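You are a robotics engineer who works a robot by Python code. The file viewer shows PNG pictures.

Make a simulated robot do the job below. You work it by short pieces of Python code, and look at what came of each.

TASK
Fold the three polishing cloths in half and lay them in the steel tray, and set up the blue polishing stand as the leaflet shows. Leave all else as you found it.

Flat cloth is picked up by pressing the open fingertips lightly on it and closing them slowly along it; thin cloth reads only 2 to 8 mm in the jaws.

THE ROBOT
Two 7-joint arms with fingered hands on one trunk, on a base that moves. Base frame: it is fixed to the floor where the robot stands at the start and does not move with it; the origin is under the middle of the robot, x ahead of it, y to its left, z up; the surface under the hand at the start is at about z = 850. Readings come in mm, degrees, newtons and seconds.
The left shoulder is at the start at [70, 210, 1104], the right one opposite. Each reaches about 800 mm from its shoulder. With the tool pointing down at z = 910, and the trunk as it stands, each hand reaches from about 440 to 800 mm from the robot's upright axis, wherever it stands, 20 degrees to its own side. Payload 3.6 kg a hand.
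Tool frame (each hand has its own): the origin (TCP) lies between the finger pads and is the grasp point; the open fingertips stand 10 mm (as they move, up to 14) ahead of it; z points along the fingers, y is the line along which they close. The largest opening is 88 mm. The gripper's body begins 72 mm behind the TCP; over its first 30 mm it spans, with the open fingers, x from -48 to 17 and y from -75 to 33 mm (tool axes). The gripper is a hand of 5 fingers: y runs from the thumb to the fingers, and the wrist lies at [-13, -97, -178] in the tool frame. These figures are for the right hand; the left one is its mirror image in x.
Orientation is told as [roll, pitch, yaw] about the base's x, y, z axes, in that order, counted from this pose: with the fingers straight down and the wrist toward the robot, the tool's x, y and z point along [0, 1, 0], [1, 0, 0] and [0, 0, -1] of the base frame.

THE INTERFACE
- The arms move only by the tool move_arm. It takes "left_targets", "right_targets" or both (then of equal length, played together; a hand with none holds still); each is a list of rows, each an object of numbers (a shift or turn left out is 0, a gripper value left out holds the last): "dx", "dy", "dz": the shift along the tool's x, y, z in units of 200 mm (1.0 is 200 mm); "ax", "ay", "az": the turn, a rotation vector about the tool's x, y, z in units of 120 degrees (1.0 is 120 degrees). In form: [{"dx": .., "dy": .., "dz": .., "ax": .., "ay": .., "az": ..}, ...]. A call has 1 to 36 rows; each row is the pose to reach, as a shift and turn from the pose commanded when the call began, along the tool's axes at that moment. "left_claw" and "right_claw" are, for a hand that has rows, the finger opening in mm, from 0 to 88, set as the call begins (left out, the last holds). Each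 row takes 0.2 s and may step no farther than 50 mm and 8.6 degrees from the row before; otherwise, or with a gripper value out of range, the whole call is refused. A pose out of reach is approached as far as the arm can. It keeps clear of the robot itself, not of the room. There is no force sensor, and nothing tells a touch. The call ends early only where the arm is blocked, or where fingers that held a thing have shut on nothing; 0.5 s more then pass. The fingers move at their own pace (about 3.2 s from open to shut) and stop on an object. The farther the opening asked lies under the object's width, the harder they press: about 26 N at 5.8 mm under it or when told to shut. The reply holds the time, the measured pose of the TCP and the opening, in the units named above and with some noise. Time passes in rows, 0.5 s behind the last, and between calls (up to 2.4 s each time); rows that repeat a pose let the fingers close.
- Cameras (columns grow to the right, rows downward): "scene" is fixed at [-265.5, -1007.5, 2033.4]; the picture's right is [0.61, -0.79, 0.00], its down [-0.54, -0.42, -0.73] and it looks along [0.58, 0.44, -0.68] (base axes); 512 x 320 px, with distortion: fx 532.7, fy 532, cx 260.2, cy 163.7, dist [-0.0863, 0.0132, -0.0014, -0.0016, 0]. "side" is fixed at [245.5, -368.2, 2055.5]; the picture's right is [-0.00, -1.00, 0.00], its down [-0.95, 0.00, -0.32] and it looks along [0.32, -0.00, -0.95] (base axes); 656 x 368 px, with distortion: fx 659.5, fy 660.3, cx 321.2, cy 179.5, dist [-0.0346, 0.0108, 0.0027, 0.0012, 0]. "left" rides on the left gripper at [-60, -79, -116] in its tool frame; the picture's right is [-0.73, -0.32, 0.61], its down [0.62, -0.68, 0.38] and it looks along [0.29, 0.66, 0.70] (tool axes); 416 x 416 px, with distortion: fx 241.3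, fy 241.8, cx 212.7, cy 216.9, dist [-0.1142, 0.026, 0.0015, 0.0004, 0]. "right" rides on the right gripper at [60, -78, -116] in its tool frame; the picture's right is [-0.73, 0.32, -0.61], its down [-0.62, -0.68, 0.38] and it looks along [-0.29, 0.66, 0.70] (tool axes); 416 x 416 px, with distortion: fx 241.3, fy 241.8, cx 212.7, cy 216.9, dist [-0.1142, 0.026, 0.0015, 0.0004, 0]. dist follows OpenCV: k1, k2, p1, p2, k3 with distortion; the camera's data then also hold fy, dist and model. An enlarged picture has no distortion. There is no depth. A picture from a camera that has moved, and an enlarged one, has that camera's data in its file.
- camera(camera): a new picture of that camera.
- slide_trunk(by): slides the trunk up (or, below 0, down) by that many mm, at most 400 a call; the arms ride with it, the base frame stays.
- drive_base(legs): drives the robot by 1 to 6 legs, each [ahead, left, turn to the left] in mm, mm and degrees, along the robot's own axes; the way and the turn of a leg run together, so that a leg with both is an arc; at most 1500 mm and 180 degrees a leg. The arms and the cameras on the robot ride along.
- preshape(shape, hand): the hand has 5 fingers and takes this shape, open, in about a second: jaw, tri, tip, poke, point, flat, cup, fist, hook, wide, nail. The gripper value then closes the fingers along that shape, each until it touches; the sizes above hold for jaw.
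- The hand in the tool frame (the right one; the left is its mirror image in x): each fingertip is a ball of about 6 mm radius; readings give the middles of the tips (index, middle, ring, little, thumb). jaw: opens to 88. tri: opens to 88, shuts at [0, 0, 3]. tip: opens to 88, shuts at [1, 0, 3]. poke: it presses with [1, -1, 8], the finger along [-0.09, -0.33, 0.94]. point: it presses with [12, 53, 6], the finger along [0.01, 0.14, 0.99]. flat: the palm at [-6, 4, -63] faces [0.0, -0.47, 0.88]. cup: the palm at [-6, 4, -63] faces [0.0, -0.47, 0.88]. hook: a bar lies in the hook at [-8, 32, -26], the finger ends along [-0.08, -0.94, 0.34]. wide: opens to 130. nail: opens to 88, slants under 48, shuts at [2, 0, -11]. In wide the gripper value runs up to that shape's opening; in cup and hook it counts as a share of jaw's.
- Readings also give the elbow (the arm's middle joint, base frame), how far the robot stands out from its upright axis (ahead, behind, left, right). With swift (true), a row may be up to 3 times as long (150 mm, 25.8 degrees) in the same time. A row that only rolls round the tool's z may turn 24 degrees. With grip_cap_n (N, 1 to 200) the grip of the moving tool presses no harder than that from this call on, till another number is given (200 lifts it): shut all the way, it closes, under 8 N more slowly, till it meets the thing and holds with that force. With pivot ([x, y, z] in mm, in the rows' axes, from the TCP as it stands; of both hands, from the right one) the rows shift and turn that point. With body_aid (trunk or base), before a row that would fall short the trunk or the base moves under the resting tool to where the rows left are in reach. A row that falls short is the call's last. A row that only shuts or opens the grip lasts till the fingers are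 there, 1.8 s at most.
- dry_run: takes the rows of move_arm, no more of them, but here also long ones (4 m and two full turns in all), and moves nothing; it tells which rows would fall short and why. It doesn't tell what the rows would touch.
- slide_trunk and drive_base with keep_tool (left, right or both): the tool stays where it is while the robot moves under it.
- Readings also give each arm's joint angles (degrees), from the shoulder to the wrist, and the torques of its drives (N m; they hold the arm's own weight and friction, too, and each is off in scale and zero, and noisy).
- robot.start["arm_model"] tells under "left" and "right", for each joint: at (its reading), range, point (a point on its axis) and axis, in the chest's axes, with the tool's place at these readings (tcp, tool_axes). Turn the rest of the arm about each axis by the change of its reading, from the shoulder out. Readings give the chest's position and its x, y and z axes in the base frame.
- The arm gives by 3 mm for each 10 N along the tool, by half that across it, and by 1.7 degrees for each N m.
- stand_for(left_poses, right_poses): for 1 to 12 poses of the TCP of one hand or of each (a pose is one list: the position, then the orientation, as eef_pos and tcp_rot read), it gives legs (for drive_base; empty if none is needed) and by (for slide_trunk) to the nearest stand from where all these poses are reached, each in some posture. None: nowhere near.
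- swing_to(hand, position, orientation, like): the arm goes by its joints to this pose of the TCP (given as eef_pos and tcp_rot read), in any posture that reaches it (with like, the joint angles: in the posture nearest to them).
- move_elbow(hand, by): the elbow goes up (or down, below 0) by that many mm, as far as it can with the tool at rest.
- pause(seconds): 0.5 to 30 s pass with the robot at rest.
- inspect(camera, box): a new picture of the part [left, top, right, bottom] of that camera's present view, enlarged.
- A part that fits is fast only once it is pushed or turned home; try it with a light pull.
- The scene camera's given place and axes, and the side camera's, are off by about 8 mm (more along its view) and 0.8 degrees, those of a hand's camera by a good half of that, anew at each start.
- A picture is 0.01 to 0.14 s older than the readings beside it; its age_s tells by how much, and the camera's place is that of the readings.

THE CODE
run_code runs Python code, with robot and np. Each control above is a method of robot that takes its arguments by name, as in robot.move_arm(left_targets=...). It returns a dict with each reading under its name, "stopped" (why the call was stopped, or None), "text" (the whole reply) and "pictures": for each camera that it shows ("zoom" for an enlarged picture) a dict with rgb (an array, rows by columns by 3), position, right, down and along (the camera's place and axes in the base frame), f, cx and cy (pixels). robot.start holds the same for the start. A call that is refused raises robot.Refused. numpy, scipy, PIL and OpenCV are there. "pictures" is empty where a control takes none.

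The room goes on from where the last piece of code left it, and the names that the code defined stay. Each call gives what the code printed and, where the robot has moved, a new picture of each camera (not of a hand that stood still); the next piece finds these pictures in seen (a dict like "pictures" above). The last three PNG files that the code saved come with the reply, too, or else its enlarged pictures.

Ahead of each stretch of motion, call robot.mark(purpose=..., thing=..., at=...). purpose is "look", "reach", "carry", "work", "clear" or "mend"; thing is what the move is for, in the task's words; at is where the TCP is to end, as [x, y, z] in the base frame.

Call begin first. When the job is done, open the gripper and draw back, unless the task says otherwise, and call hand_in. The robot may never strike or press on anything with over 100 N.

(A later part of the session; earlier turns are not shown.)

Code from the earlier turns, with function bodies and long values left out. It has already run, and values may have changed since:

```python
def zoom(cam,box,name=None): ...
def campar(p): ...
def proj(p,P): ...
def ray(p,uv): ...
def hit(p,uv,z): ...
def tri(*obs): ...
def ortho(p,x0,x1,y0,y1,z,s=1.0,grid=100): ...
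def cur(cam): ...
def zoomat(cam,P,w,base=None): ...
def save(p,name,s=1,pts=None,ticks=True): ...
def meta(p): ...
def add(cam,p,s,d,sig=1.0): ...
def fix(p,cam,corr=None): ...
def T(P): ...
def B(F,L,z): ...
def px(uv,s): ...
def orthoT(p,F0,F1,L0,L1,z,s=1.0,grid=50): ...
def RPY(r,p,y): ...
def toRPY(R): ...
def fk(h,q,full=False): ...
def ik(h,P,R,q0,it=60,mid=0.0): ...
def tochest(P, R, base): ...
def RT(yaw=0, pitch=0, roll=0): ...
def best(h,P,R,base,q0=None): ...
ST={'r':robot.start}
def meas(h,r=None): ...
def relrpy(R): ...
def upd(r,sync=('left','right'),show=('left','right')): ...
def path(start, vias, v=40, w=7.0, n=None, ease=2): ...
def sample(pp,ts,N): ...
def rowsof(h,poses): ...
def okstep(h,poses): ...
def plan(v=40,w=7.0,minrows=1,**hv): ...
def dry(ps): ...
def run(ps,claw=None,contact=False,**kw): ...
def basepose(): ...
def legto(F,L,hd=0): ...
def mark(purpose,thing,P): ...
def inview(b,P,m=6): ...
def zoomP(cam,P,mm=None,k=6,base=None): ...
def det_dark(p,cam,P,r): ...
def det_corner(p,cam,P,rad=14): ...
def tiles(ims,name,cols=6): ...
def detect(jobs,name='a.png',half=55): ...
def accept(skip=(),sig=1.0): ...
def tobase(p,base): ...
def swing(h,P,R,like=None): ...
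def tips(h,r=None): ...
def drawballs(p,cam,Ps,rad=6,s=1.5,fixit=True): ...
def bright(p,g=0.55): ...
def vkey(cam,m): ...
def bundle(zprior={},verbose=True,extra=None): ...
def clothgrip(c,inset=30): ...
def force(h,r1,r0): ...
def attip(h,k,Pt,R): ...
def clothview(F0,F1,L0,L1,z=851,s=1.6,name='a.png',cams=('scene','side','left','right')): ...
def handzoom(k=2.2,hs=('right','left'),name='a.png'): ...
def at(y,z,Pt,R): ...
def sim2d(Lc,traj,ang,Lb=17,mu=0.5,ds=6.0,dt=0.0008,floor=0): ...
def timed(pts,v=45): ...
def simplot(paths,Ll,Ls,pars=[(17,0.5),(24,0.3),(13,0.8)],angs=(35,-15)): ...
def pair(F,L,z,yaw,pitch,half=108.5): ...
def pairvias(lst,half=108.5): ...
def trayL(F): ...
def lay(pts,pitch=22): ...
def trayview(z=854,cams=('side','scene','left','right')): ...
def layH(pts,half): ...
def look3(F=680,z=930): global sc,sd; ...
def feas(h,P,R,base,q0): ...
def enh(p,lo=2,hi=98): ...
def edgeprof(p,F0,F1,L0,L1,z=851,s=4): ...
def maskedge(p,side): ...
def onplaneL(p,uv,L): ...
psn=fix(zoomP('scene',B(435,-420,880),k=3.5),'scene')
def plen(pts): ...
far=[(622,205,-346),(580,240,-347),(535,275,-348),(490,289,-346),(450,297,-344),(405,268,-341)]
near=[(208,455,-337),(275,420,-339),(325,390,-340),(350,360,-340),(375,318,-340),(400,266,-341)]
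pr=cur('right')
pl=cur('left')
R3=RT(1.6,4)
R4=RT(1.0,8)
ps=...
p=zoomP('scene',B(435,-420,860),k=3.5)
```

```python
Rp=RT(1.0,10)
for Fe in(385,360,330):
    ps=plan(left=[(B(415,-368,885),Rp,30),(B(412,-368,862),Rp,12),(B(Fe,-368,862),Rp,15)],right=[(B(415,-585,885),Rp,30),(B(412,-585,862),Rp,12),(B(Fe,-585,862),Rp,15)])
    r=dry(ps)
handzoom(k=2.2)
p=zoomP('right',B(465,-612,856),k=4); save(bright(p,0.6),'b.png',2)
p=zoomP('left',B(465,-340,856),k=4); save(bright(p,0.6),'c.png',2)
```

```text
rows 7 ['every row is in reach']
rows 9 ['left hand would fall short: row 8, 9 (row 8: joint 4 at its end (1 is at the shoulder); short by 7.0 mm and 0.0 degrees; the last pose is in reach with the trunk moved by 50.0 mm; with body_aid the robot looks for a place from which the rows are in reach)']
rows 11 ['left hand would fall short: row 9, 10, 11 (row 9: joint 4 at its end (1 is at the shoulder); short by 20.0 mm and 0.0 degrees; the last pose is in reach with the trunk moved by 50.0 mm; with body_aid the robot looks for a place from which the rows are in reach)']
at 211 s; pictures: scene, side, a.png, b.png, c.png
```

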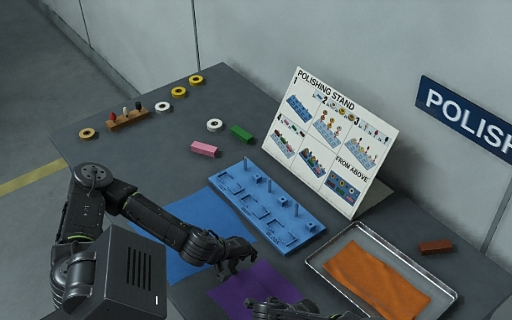

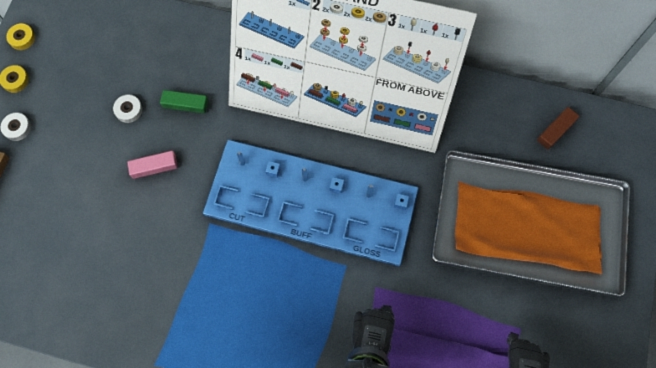

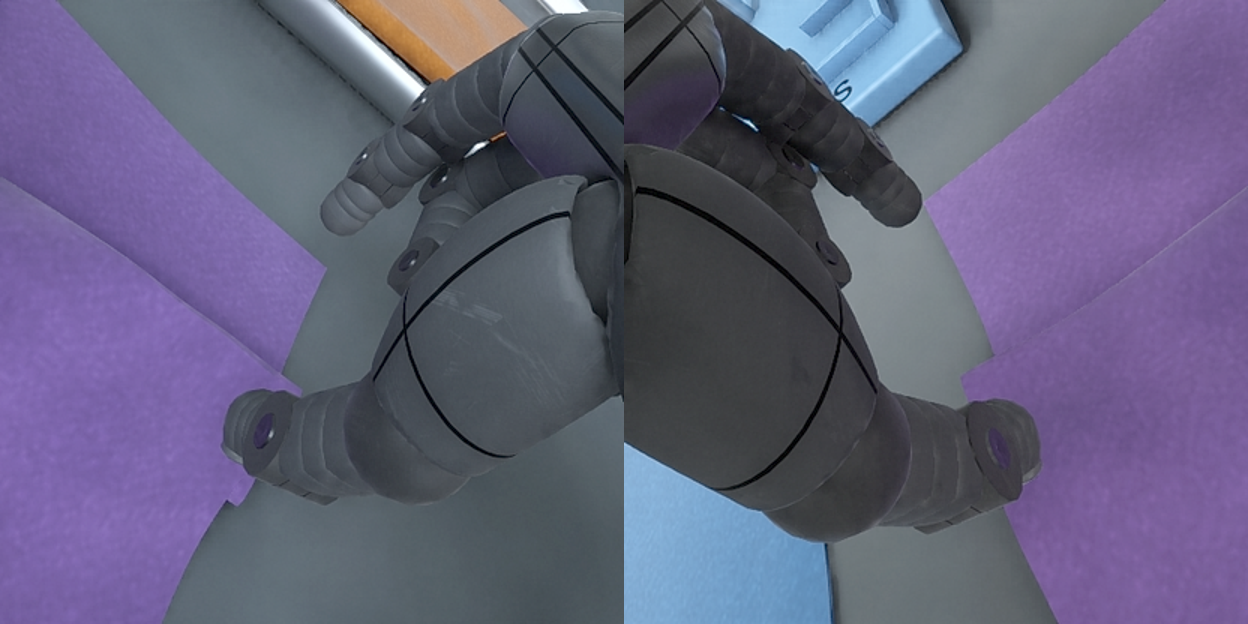

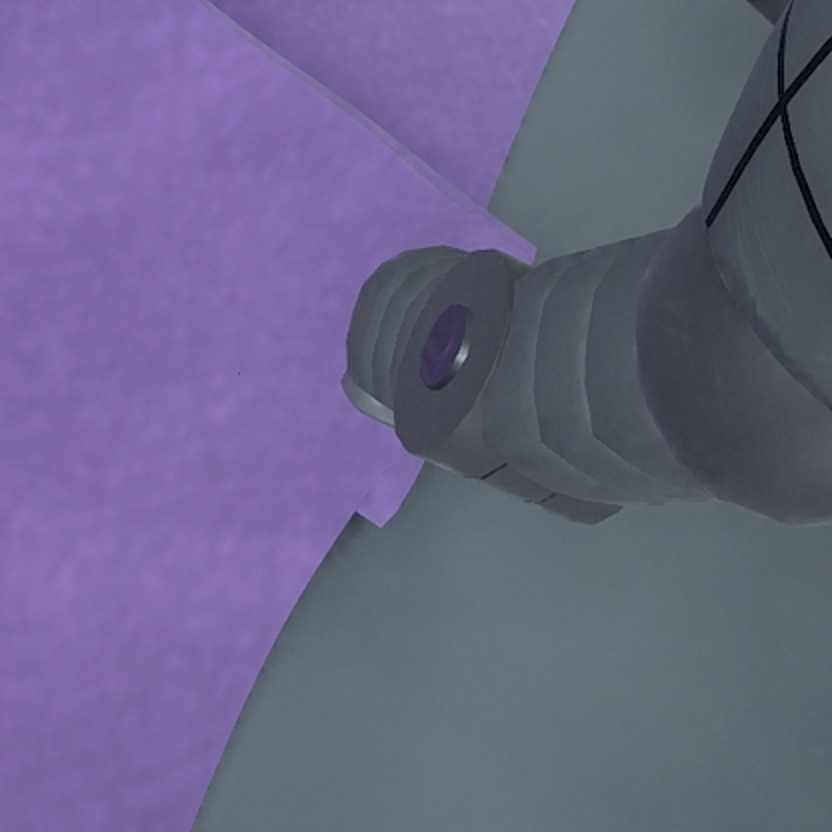

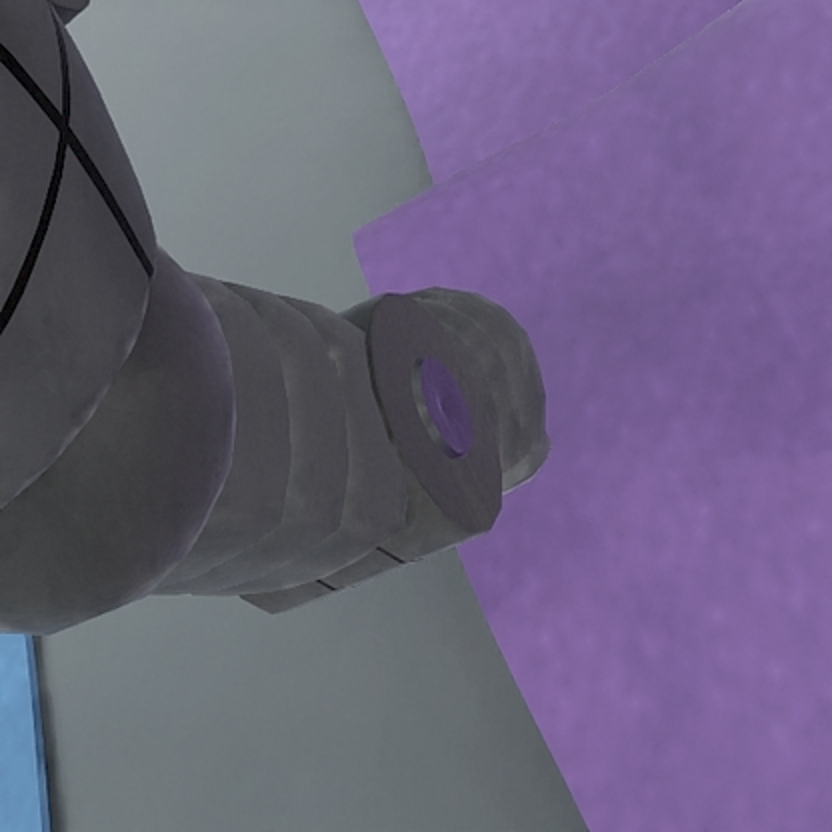

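```python
mark('mend','purple polishing cloth',B(412,-585,876))
ps=plan(left=[(B(425,-368,892),Rp,30),(B(412,-368,876),Rp,14)],right=[(B(426,-585,892),Rp,30),(B(412,-585,876),Rp,14)])
r=run(ps)
clothview(300,580,-650,-300,z=851,s=1.7,cams=('scene','side','left','right'),name='b.png')
```

```text
err left [-0.6 -0.   0.5]
  err right [-0.6 -0.4 -0.2]
t 212.2 stopped None base [  -0.4 -582.9] 0.6 chest 1183.7
  left [ 411.4 -368.   876.5] ypr [0.9 9.9 0.1] open 42.6 q [72.0, 68.0, -108.0, 140.0, 8.0, -70.0, 94.0] elb [ 195.  -97. 1133.] tq [5.59, 0.61, 5.91, 1.83, -0.74, 0.25, 0.03]
  right [ 411.4 -585.4  875.8] ypr [ 1.  10.1  0.1] open 42.6 q [103.0, 4.0, -134.0, 127.0, 35.0, -81.0, 141.0] elb [ 377. -792. 1236.] tq [11.19, 1.54, 3.63, 0.89, -0.46, -0.36, 0.04]
  >> ["left joints allow a turn about the tool's z of: [50.0, -10.0]", "right joints allow a turn about the tool's z of: [40.0, -280.0]"]
at 212 s; pictures: scene, right, left, side, b.png
```

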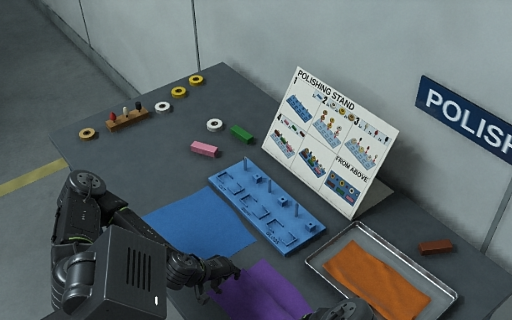

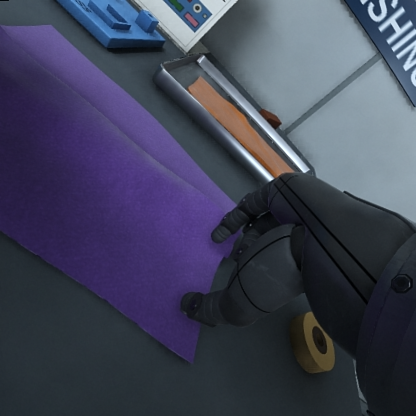

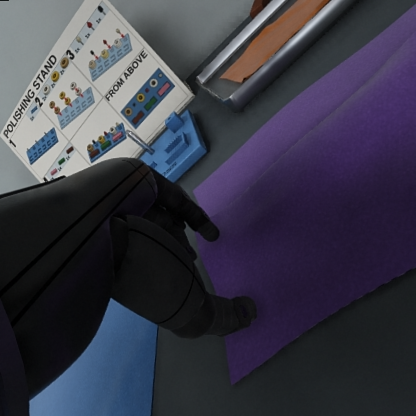

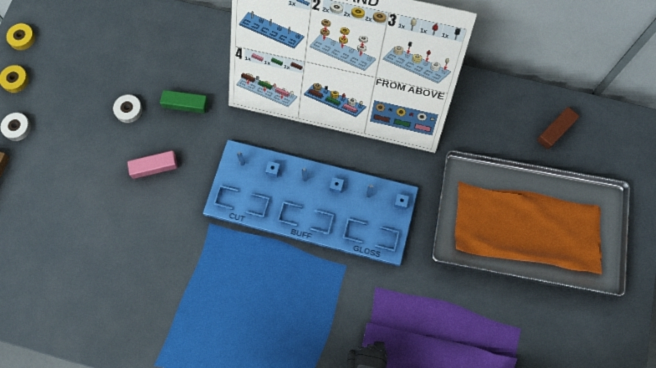

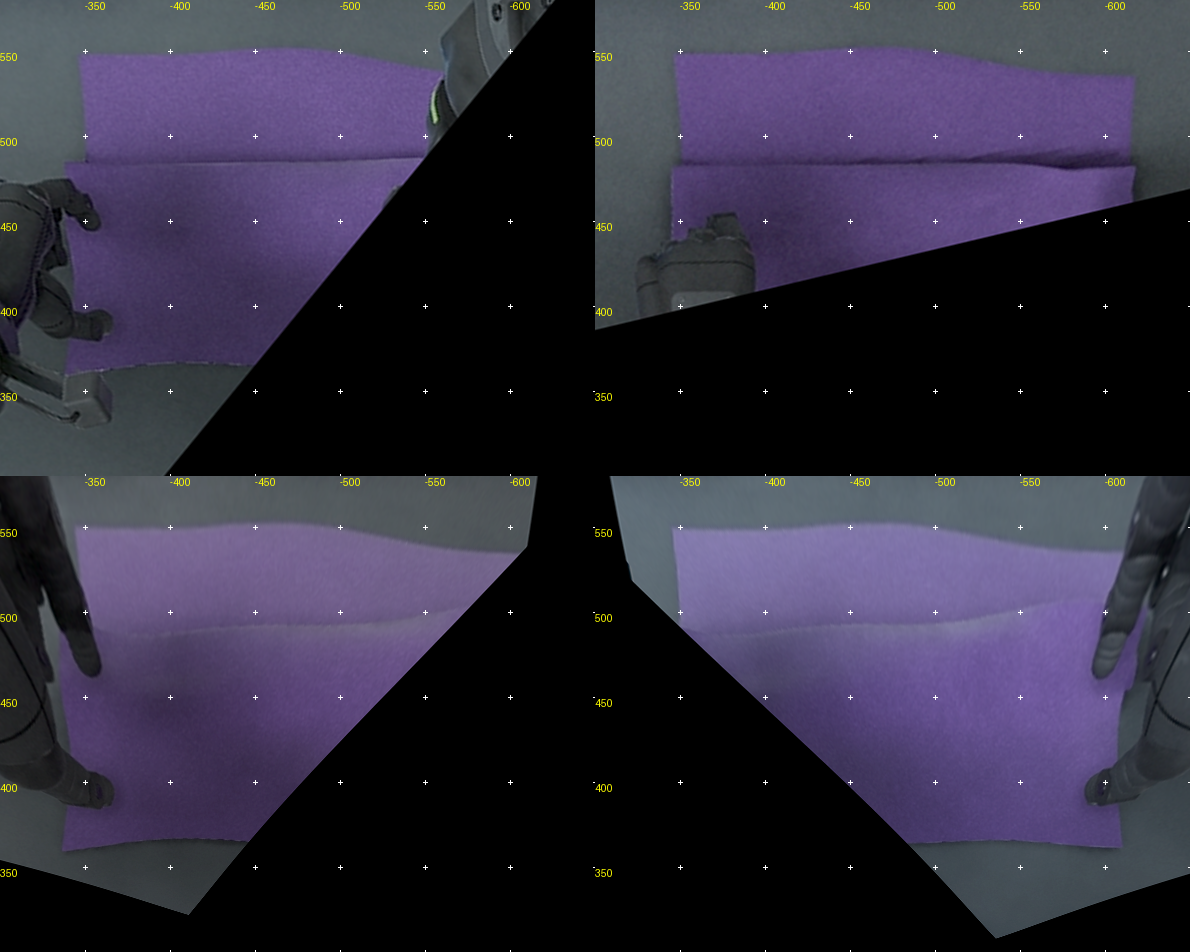

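```python
r0=ST['r']
mark('mend','purple polishing cloth',B(380,-585,862.4))
ps=plan(left=[(B(411,-368,861.7),Rp,7),(B(408,-368,861.7),Rp,4),(B(378,-368.5,861.7),Rp,9)],right=[(B(411,-585,862.4),Rp,7),(B(408,-585,862.4),Rp,4),(B(378,-585.5,862.4),Rp,9)])
d=dry(ps)
if 'every row' in d['text']:
    r=run(ps,contact=True)
    clothview(300,580,-650,-300,z=851,s=1.7,cams=('scene','side','left','right'),name='b.png')
```

```text
rows 8 ['every row is in reach']
  err left [ 2.5 -0.2  2.5]
  err right [2.6 0.3 2.6]
t 214.3 stopped None base [  -0.3 -582.9] 0.6 chest 1184.6
  left [ 380.5 -368.7  864.2] ypr [ 0.9 10.   0.1] open 40.5 q [68.0, 70.0, -111.0, 143.0, 1.0, -72.0, 97.0] elb [ 183.  -94. 1126.] tq [1.72, 1.49, -0.25, 2.6, 1.74, 0.3, -0.08]
  right [ 380.6 -585.2  865. ] ypr [ 0.8 10.1  0.2] open 41.2 q [107.0, -6.0, -139.0, 130.0, 37.0, -81.0, 154.0] elb [ 369. -741. 1252.] tq [7.35, -0.03, 2.48, 3.44, 0.58, 1.12, -0.12]
  >> ["left joints allow a turn about the tool's z of: [50.0, 0.0]", "right joints allow a turn about the tool's z of: [20.0, -250.0]"]
at 214 s; pictures: scene, right, left, side, b.png
```

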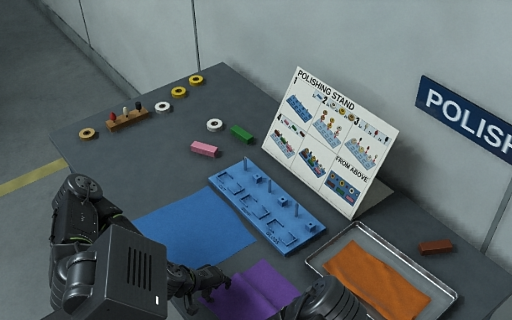

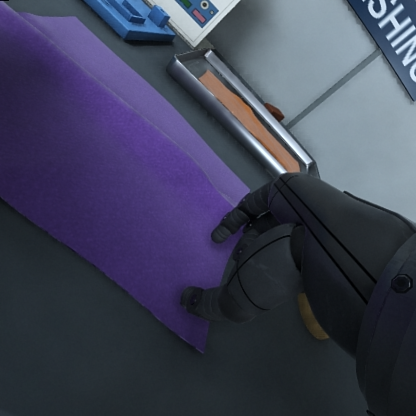

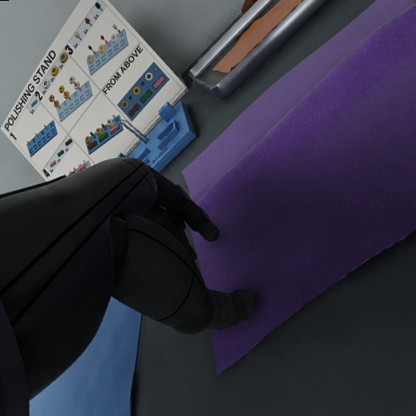

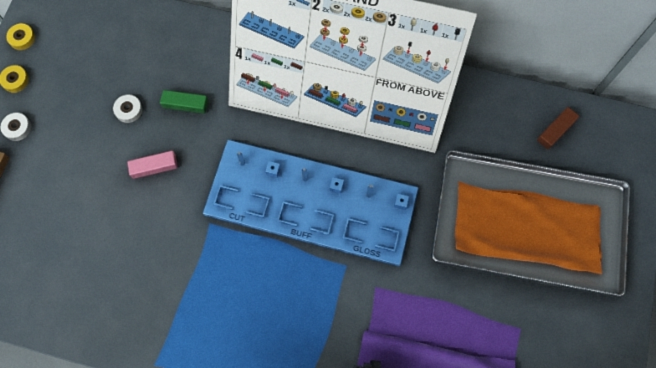

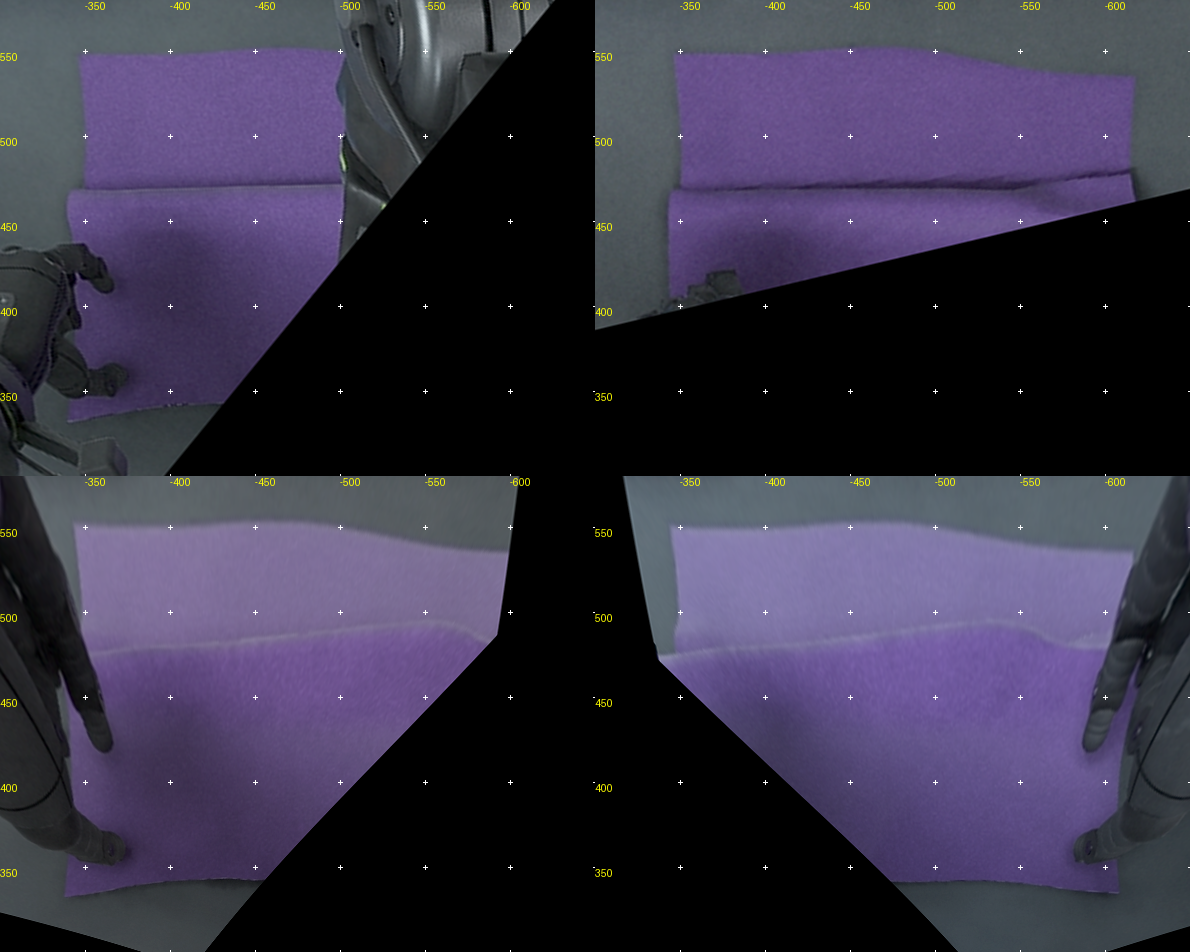

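```python
for cz in(1184,1230,1260):
    base=(-0.4,-582.9,0.6,cz)
    for h,L in(('left',-368),('right',-585)):
        print(cz,h,[feas(h,B(F,L,z),RT(1,pi),base,ST['r'][h+'_joint angles']) for F,z,pi in((315,862,10),(412,856,0),(412,1030,10))])
print(robot.start['arm_model']['left'])
handzoom(k=2.0)
```

```text
1184 left [([-32.0, 7.0, 2.0, 144.0, 5.0, -64.0, 5.0], np.float64(35.1)), ([74.0, 65.0, -107.0, 133.0, 24.0, -67.0, 88.0], np.float64(0.0)), ([84.0, 71.0, -81.0, 144.0, 49.0, -81.0, 75.0], np.float64(15.5))]
1184 right [([112.0, -22.0, -141.0, 136.0, 44.0, -81.0, 172.0], np.float64(1.1)), ([109.0, 0.0, -140.0, 121.0, 44.0, -62.0, 141.0], np.float64(0.0)), ([134.0, 10.0, -125.0, 134.0, 61.0, -67.0, 131.0], np.float64(0.0))]
1230 left [([56.0, 69.0, -118.0, 143.0, -17.0, -76.0, 105.0], np.float64(0.0)), ([69.0, 62.0, -110.0, 127.0, 16.0, -63.0, 92.0], np.float64(0.0)), ([59.0, 70.0, -66.0, 144.0, 36.0, -81.0, 73.0], np.float64(13.4))]
1230 right [([104.0, -23.0, -147.0, 130.0, 40.0, -81.0, 172.0], np.float64(6.6)), ([102.0, -2.0, -144.0, 116.0, 38.0, -62.0, 144.0], np.float64(0.0)), ([127.0, 6.0, -129.0, 133.0, 53.0, -69.0, 138.0], np.float64(0.0))]
1260 left [([53.0, 66.0, -119.0, 138.0, -21.0, -75.0, 108.0], np.float64(0.0)), ([66.0, 59.0, -111.0, 123.0, 12.0, -61.0, 95.0], np.float64(0.0)), ([69.0, 71.0, -86.0, 144.0, 28.0, -76.0, 81.0], np.float64(7.7))]
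1260 right [([100.0, -23.0, -147.0, 126.0, 42.0, -81.0, 172.0], np.float64(23.8)), ([98.0, -4.0, -146.0, 111.0, 36.0, -61.0, 146.0], np.float64(0.0)), ([123.0, 3.0, -132.0, 132.0, 48.0, -71.0, 141.0], np.float64(0.0))]
{'at': [139.55, -7.34, -121.9, 62.05, -61.55, 67.77, -119.82], 'range': [[-66.0, 170.0], [-23.0, 147.0], [-147.0, 147.0], [2.0, 144.0], [-164.0, 164.0], [-81.0, 81.0], [-172.0, 172.0]], 'point': [[68.0, 144.6, 0.0], [68.0, 212.6, -0.2], [127.1, 200.9, 69.4], [274.6, 149.3, 219.5], [342.0, 82.7, 242.9], [459.8, -76.5, 239.1], [493.1, -76.6, 195.3]], 'axis': [[0.0, -1.0, 0.0021], [-0.7621, 0.0013, 0.6474], [-0.6421, 0.1261, -0.7562], [0.6907, 0.5231, -0.4993], [-0.5948, 0.8037, 0.0192], [0.6907, 0.4987, 0.5237], [-0.6058, 0.0034, 0.7956]], 'slides': [False, False, False, False, False, False, False], 'tcp': [557.6, -89.8, 61.8], 'tool_axes': [[0.0008, 1.0, -0.0037], [1.0, -0.0008, 0.005], [0.005, -0.0037, -1.0]]}
at 214 s; pictures: a.png
```

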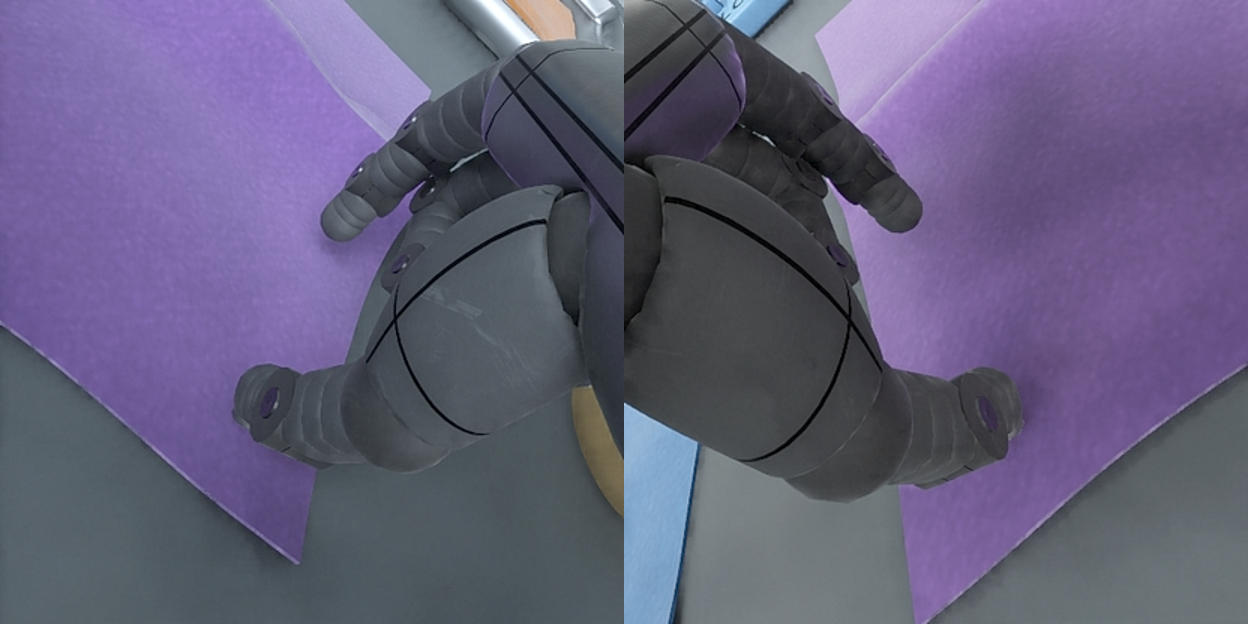

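```python
Ra=RT(1.0,6.5); Rb=RT(1.0,-14)
mark('mend','purple polishing cloth',B(494,-586,880))
ps=plan(left=[(B(366,-368.5,860.2),Ra,6),(B(368,-368.5,873),Ra,8),(B(440,-369,900),RT(1,-4),35),(B(505,-370,880),Rb,25)],
        right=[(B(366,-585.5,860.9),Ra,6),(B(368,-585.5,873),Ra,8),(B(436,-586,900),RT(1,-4),35),(B(494,-588,880),Rb,25)])
d=dry(ps)
if 'every row' in d['text']:
    r=run(ps)
    clothview(290,620,-650,-300,z=851,s=1.7,cams=('scene','side','left','right'),name='b.png')
```

```text
rows 10 ['left hand would fall short: row 3, 4 (row 3: joint 4 at its end (1 is at the shoulder); short by 3.0 mm and 0.0 degrees; another posture of the arm reaches the last pose; with body_aid the robot looks for a place from which the rows are in reach)']
at 214 s; pictures: scene, side
```

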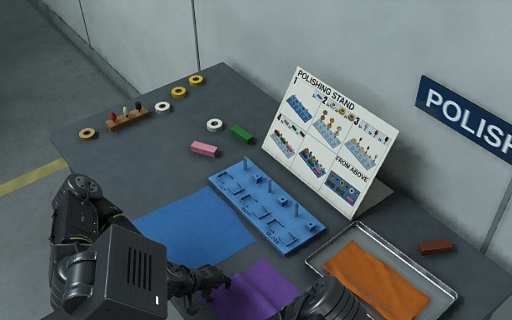

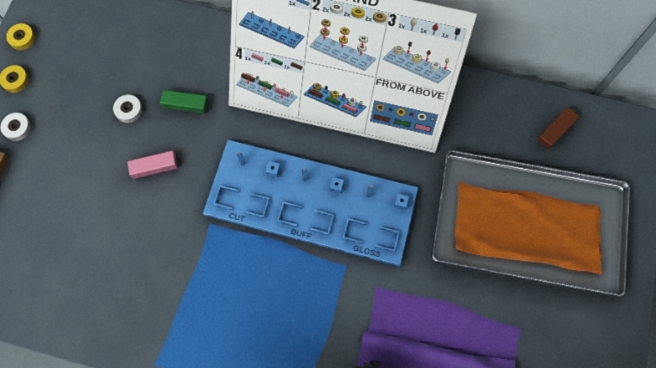

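```python
Ra=RT(1.0,5); Ra2=RT(1.0,2)
ps=plan(left=[(B(366,-368.5,859.5),Ra,6),(B(369,-368.5,872),Ra2,8),(B(440,-369,900),RT(1,-6),35),(B(505,-370,880),Rb,25)],
        right=[(B(366,-585.5,860.2),Ra,6),(B(369,-585.5,872),Ra2,8),(B(436,-586,900),RT(1,-6),35),(B(494,-588,880),Rb,25)])
d=dry(ps)
if 'every row' in d['text']:
    r=run(ps)
    clothview(290,620,-650,-300,z=851,s=1.7,cams=('scene','side','left','right'),name='b.png')
```

```text
rows 10 ['every row is in reach']
  err left [ 0.5 -0.1  0.4]
  err right [-0.6  0.3  0.9]
t 216.9 stopped None base [  -0.4 -582.9] 0.6 chest 1183.9
  left [ 505.5 -370.1  880.4] ypr [  1.1 -14.1  -0.1] open 43.3 q [84.0, 53.0, -102.0, 108.0, 60.0, -64.0, 65.0] elb [ 271. -143. 1157.] tq [8.57, -1.05, 8.34, 0.72, -0.25, 0.48, 0.03]
  right [ 493.4 -587.7  880.9] ypr [  1. -14.   0.] open 43.3 q [102.0, 14.0, -124.0, 101.0, 70.0, -57.0, 96.0] elb [ 374. -843. 1231.] tq [13.65, 0.36, 5.18, -0.8, -0.4, 0.08, 0.01]
  >> ["left joints allow a turn about the tool's z of: [110.0, -90.0]", "right joints allow a turn about the tool's z of: [70.0, -120.0]"]
at 217 s; pictures: scene, right, left, side, b.png
```

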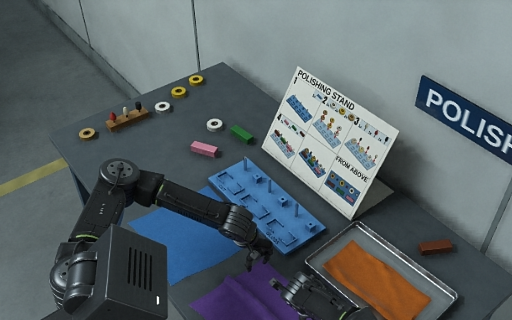

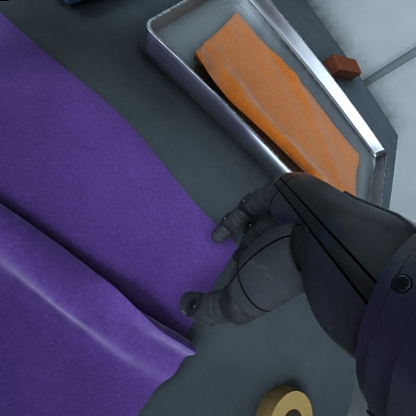

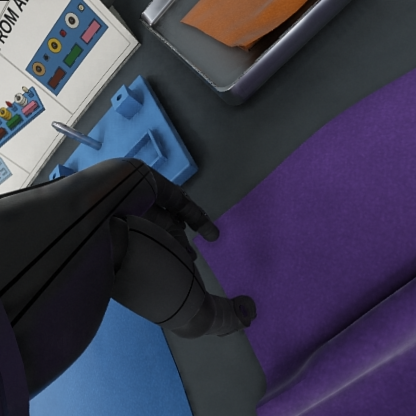

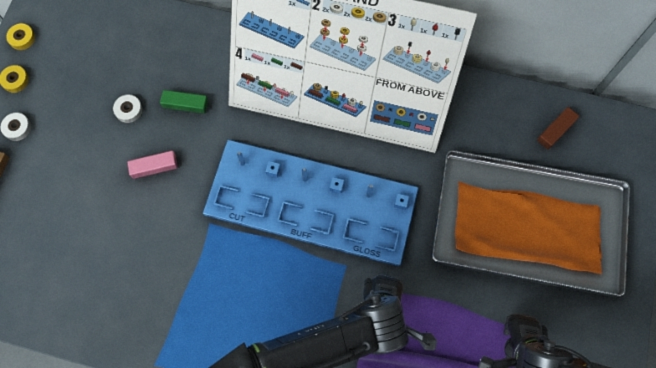

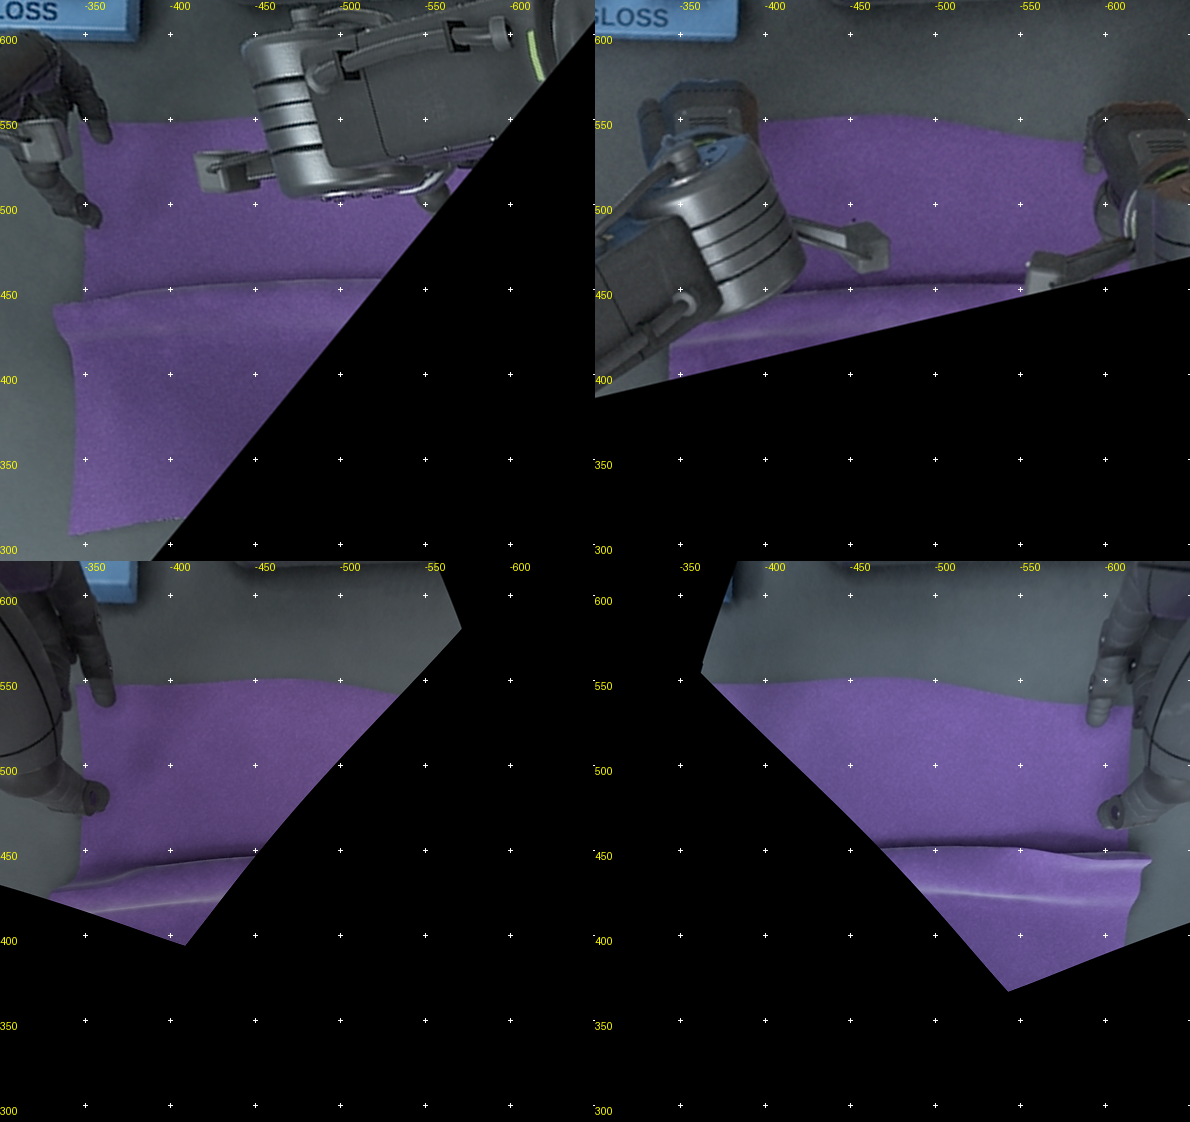

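```python
pa=zoomP('scene',B(430,-375,860),k=6); save(bright(pa,0.6),'a.png',2)
pb=zoomP('right',B(440,-585,860),k=2.5); save(bright(pb,0.6),'b.png',2)
pc=zoomP('left',B(440,-375,860),k=2.5); save(bright(pc,0.6),'c.png',2)
```

```text
at 217 s; pictures: a.png, b.png, c.png
```

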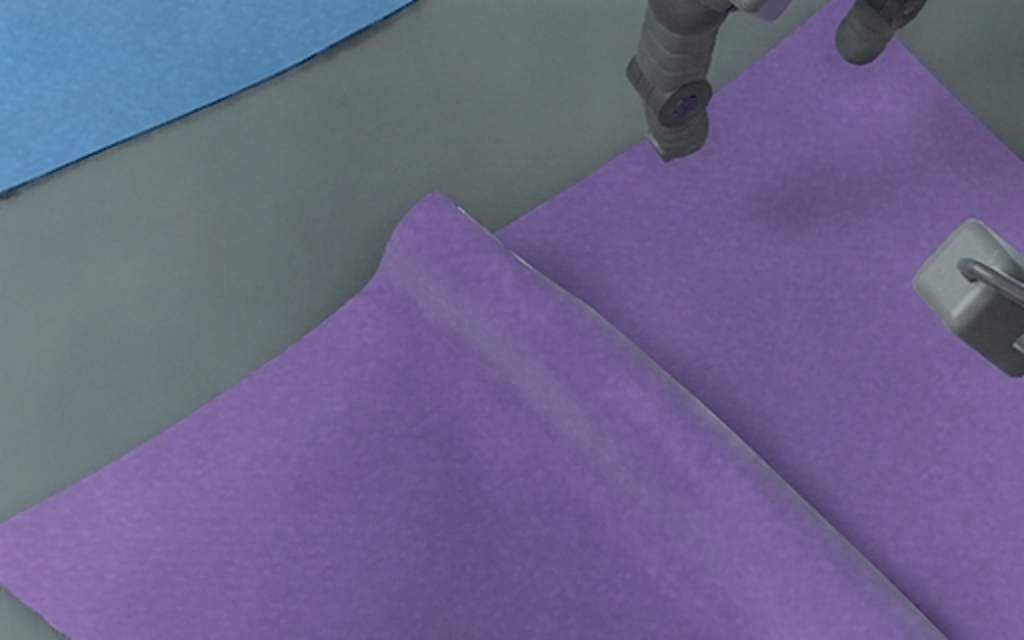

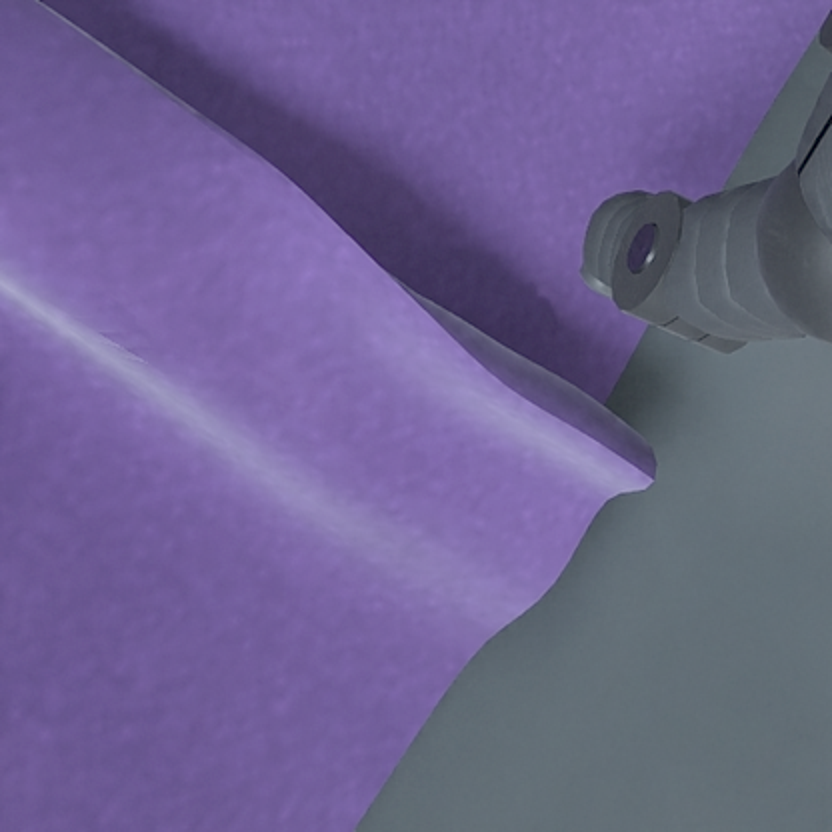

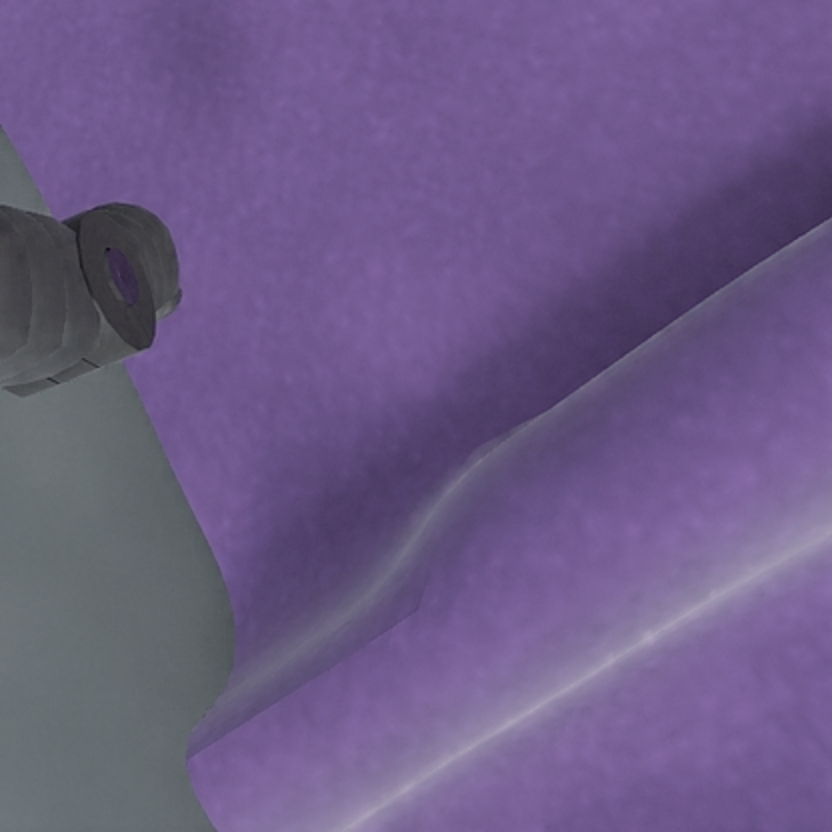

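```python
mark('mend','purple polishing cloth',B(548,-586,864.2))
ps=plan(left=[(B(506,-369,863.3),Rb,8),(B(509,-369,863.3),Rb,4),(B(542,-367,863.3),Rb,9)],
        right=[(B(494,-589,864.2),Rb,8),(B(498,-589,864.2),Rb,4),(B(547,-586,864.2),Rb,13)])
d=dry(ps)
if 'every row' in d['text']:
    r=run(ps,contact=True)
    clothview(290,620,-650,-300,z=851,s=1.7,cams=('scene','side','left','right'),name='b.png')
```

```text
rows 8 ['every row is in reach']
  err left [-1.4 -0.3  2.4]
  err right [-1.3 -0.1  2.2]
t 219.0 stopped None base [  -0.4 -582.9] 0.6 chest 1183.3
  left [ 540.6 -367.3  865.7] ypr [  1.2 -13.6   0.2] open 40.7 q [83.0, 48.0, -103.0, 98.0, 61.0, -60.0, 60.0] elb [ 290. -161. 1150.] tq [8.6, -0.81, 6.36, -0.56, -0.86, 0.55, 0.1]
  right [ 545.7 -586.1  866.4] ypr [  1.  -13.7   0. ] open 39.2 q [95.0, 13.0, -120.0, 86.0, 72.0, -56.0, 83.0] elb [ 379. -834. 1196.] tq [12.92, 1.86, 3.66, -1.88, -0.73, -0.03, 0.07]
  >> ["left joints allow a turn about the tool's z of: [100.0, -80.0]", "right joints allow a turn about the tool's z of: [60.0, -100.0]"]
at 220 s; pictures: scene, right, left, side, b.png
```

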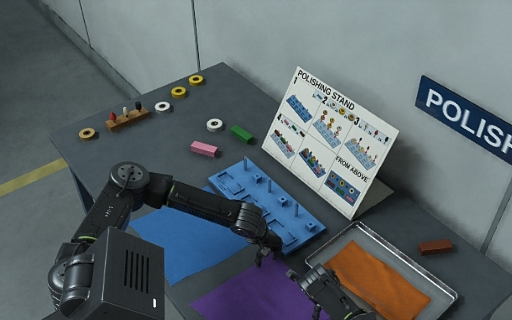

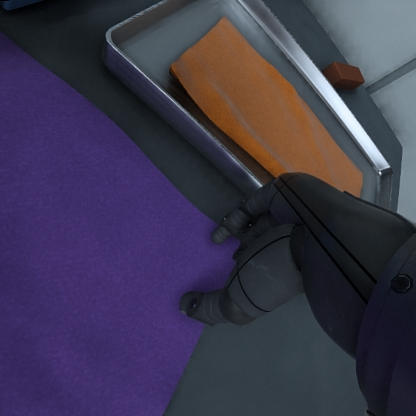

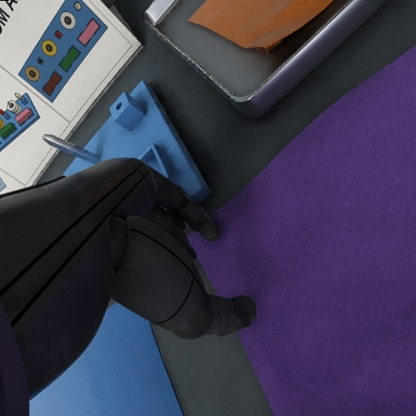

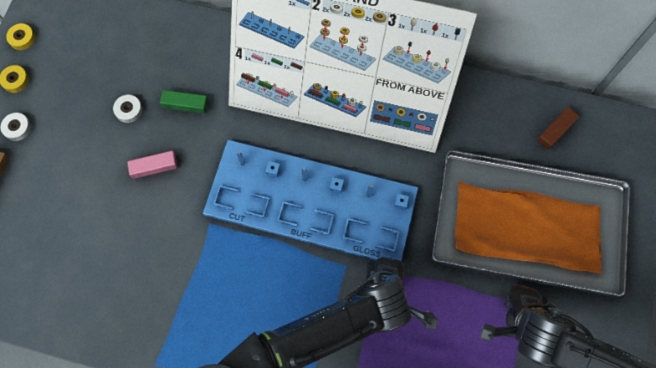

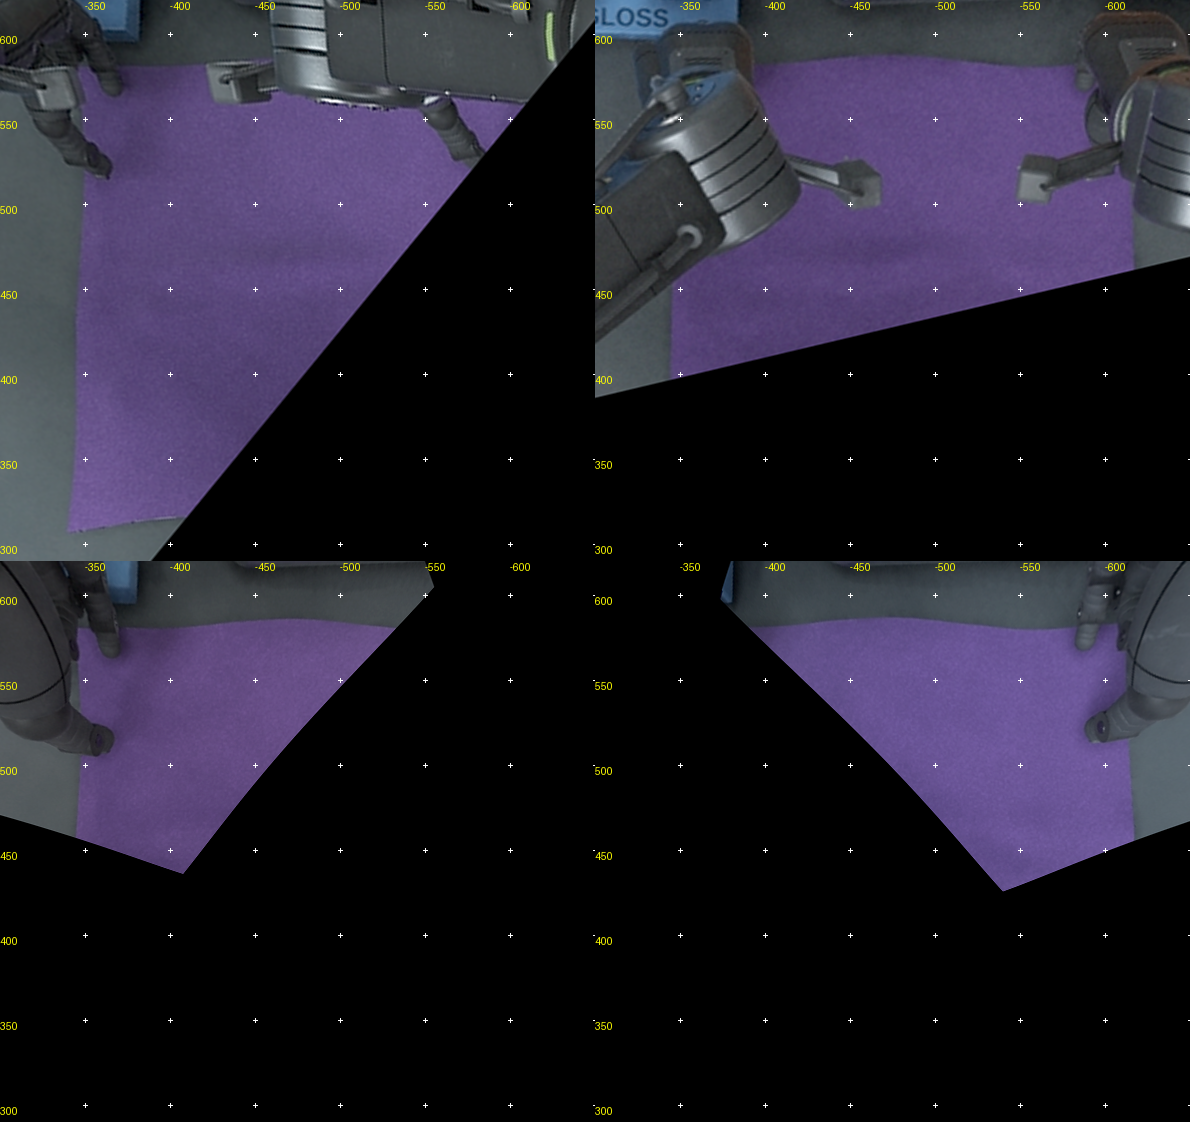

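```python
R2=RT(0.5,0.5)
mark('reach','purple polishing cloth',B(451,-590,871))
ps=plan(left=[(B(540,-367,876),Rb,8),(B(490,-369,888),RT(0.7,-5),30),(B(448.7,-370,871),R2,20)],
        right=[(B(545,-586,877),Rb,8),(B(494,-588,888),RT(0.7,-5),30),(B(451,-590,871),R2,20)])
d=dry(ps)
if 'every row' in d['text']:
    r=run(ps,claw=34)
    print(r['left_fingertips'],r['right_fingertips'])
    clothview(290,620,-650,-300,z=851,s=1.7,cams=('scene','side','left','right'),name='b.png')
```

```text
rows 7 ['every row is in reach']
  err left [-0.3  0.1 -0.8]
  err right [ 0.9  0.1 -0.4]
t 221.6 stopped None base [  -0.4 -582.9] 0.6 chest 1184.5
  left [ 448.4 -369.9  870.2] ypr [ 0.5  0.7 -0. ] open 33.5 q [78.0, 63.0, -106.0, 129.0, 28.0, -65.0, 84.0] elb [ 224. -111. 1142.] tq [6.56, 0.51, 7.13, 1.09, -0.71, 0.31, 0.04]
  right [ 451.9 -589.9  870.6] ypr [0.5 0.8 0.1] open 34.9 q [97.0, 15.0, -124.0, 117.0, 42.0, -72.0, 120.0] elb [ 376. -850. 1207.] tq [12.41, 0.22, 5.13, 0.54, -0.36, -0.14, 0.0]
  >> ["left joints allow a turn about the tool's z of: [50.0, -90.0]", "right joints allow a turn about the tool's z of: [100.0, -70.0]"]
[[0.1, 22.8, 2.3], [6.8, -2.9, -38.6], [20.9, -4.8, -47.6], [31.1, -6.3, -50.0], [-0.8, -23.9, 3.4]] [[0.9, 22.8, 3.7], [-7.6, -2.9, -40.2], [-20.7, -6.1, -45.0], [-30.7, -7.2, -51.8], [0.0, -23.9, 1.3]]
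at 222 s; pictures: scene, right, left, side, b.png
```

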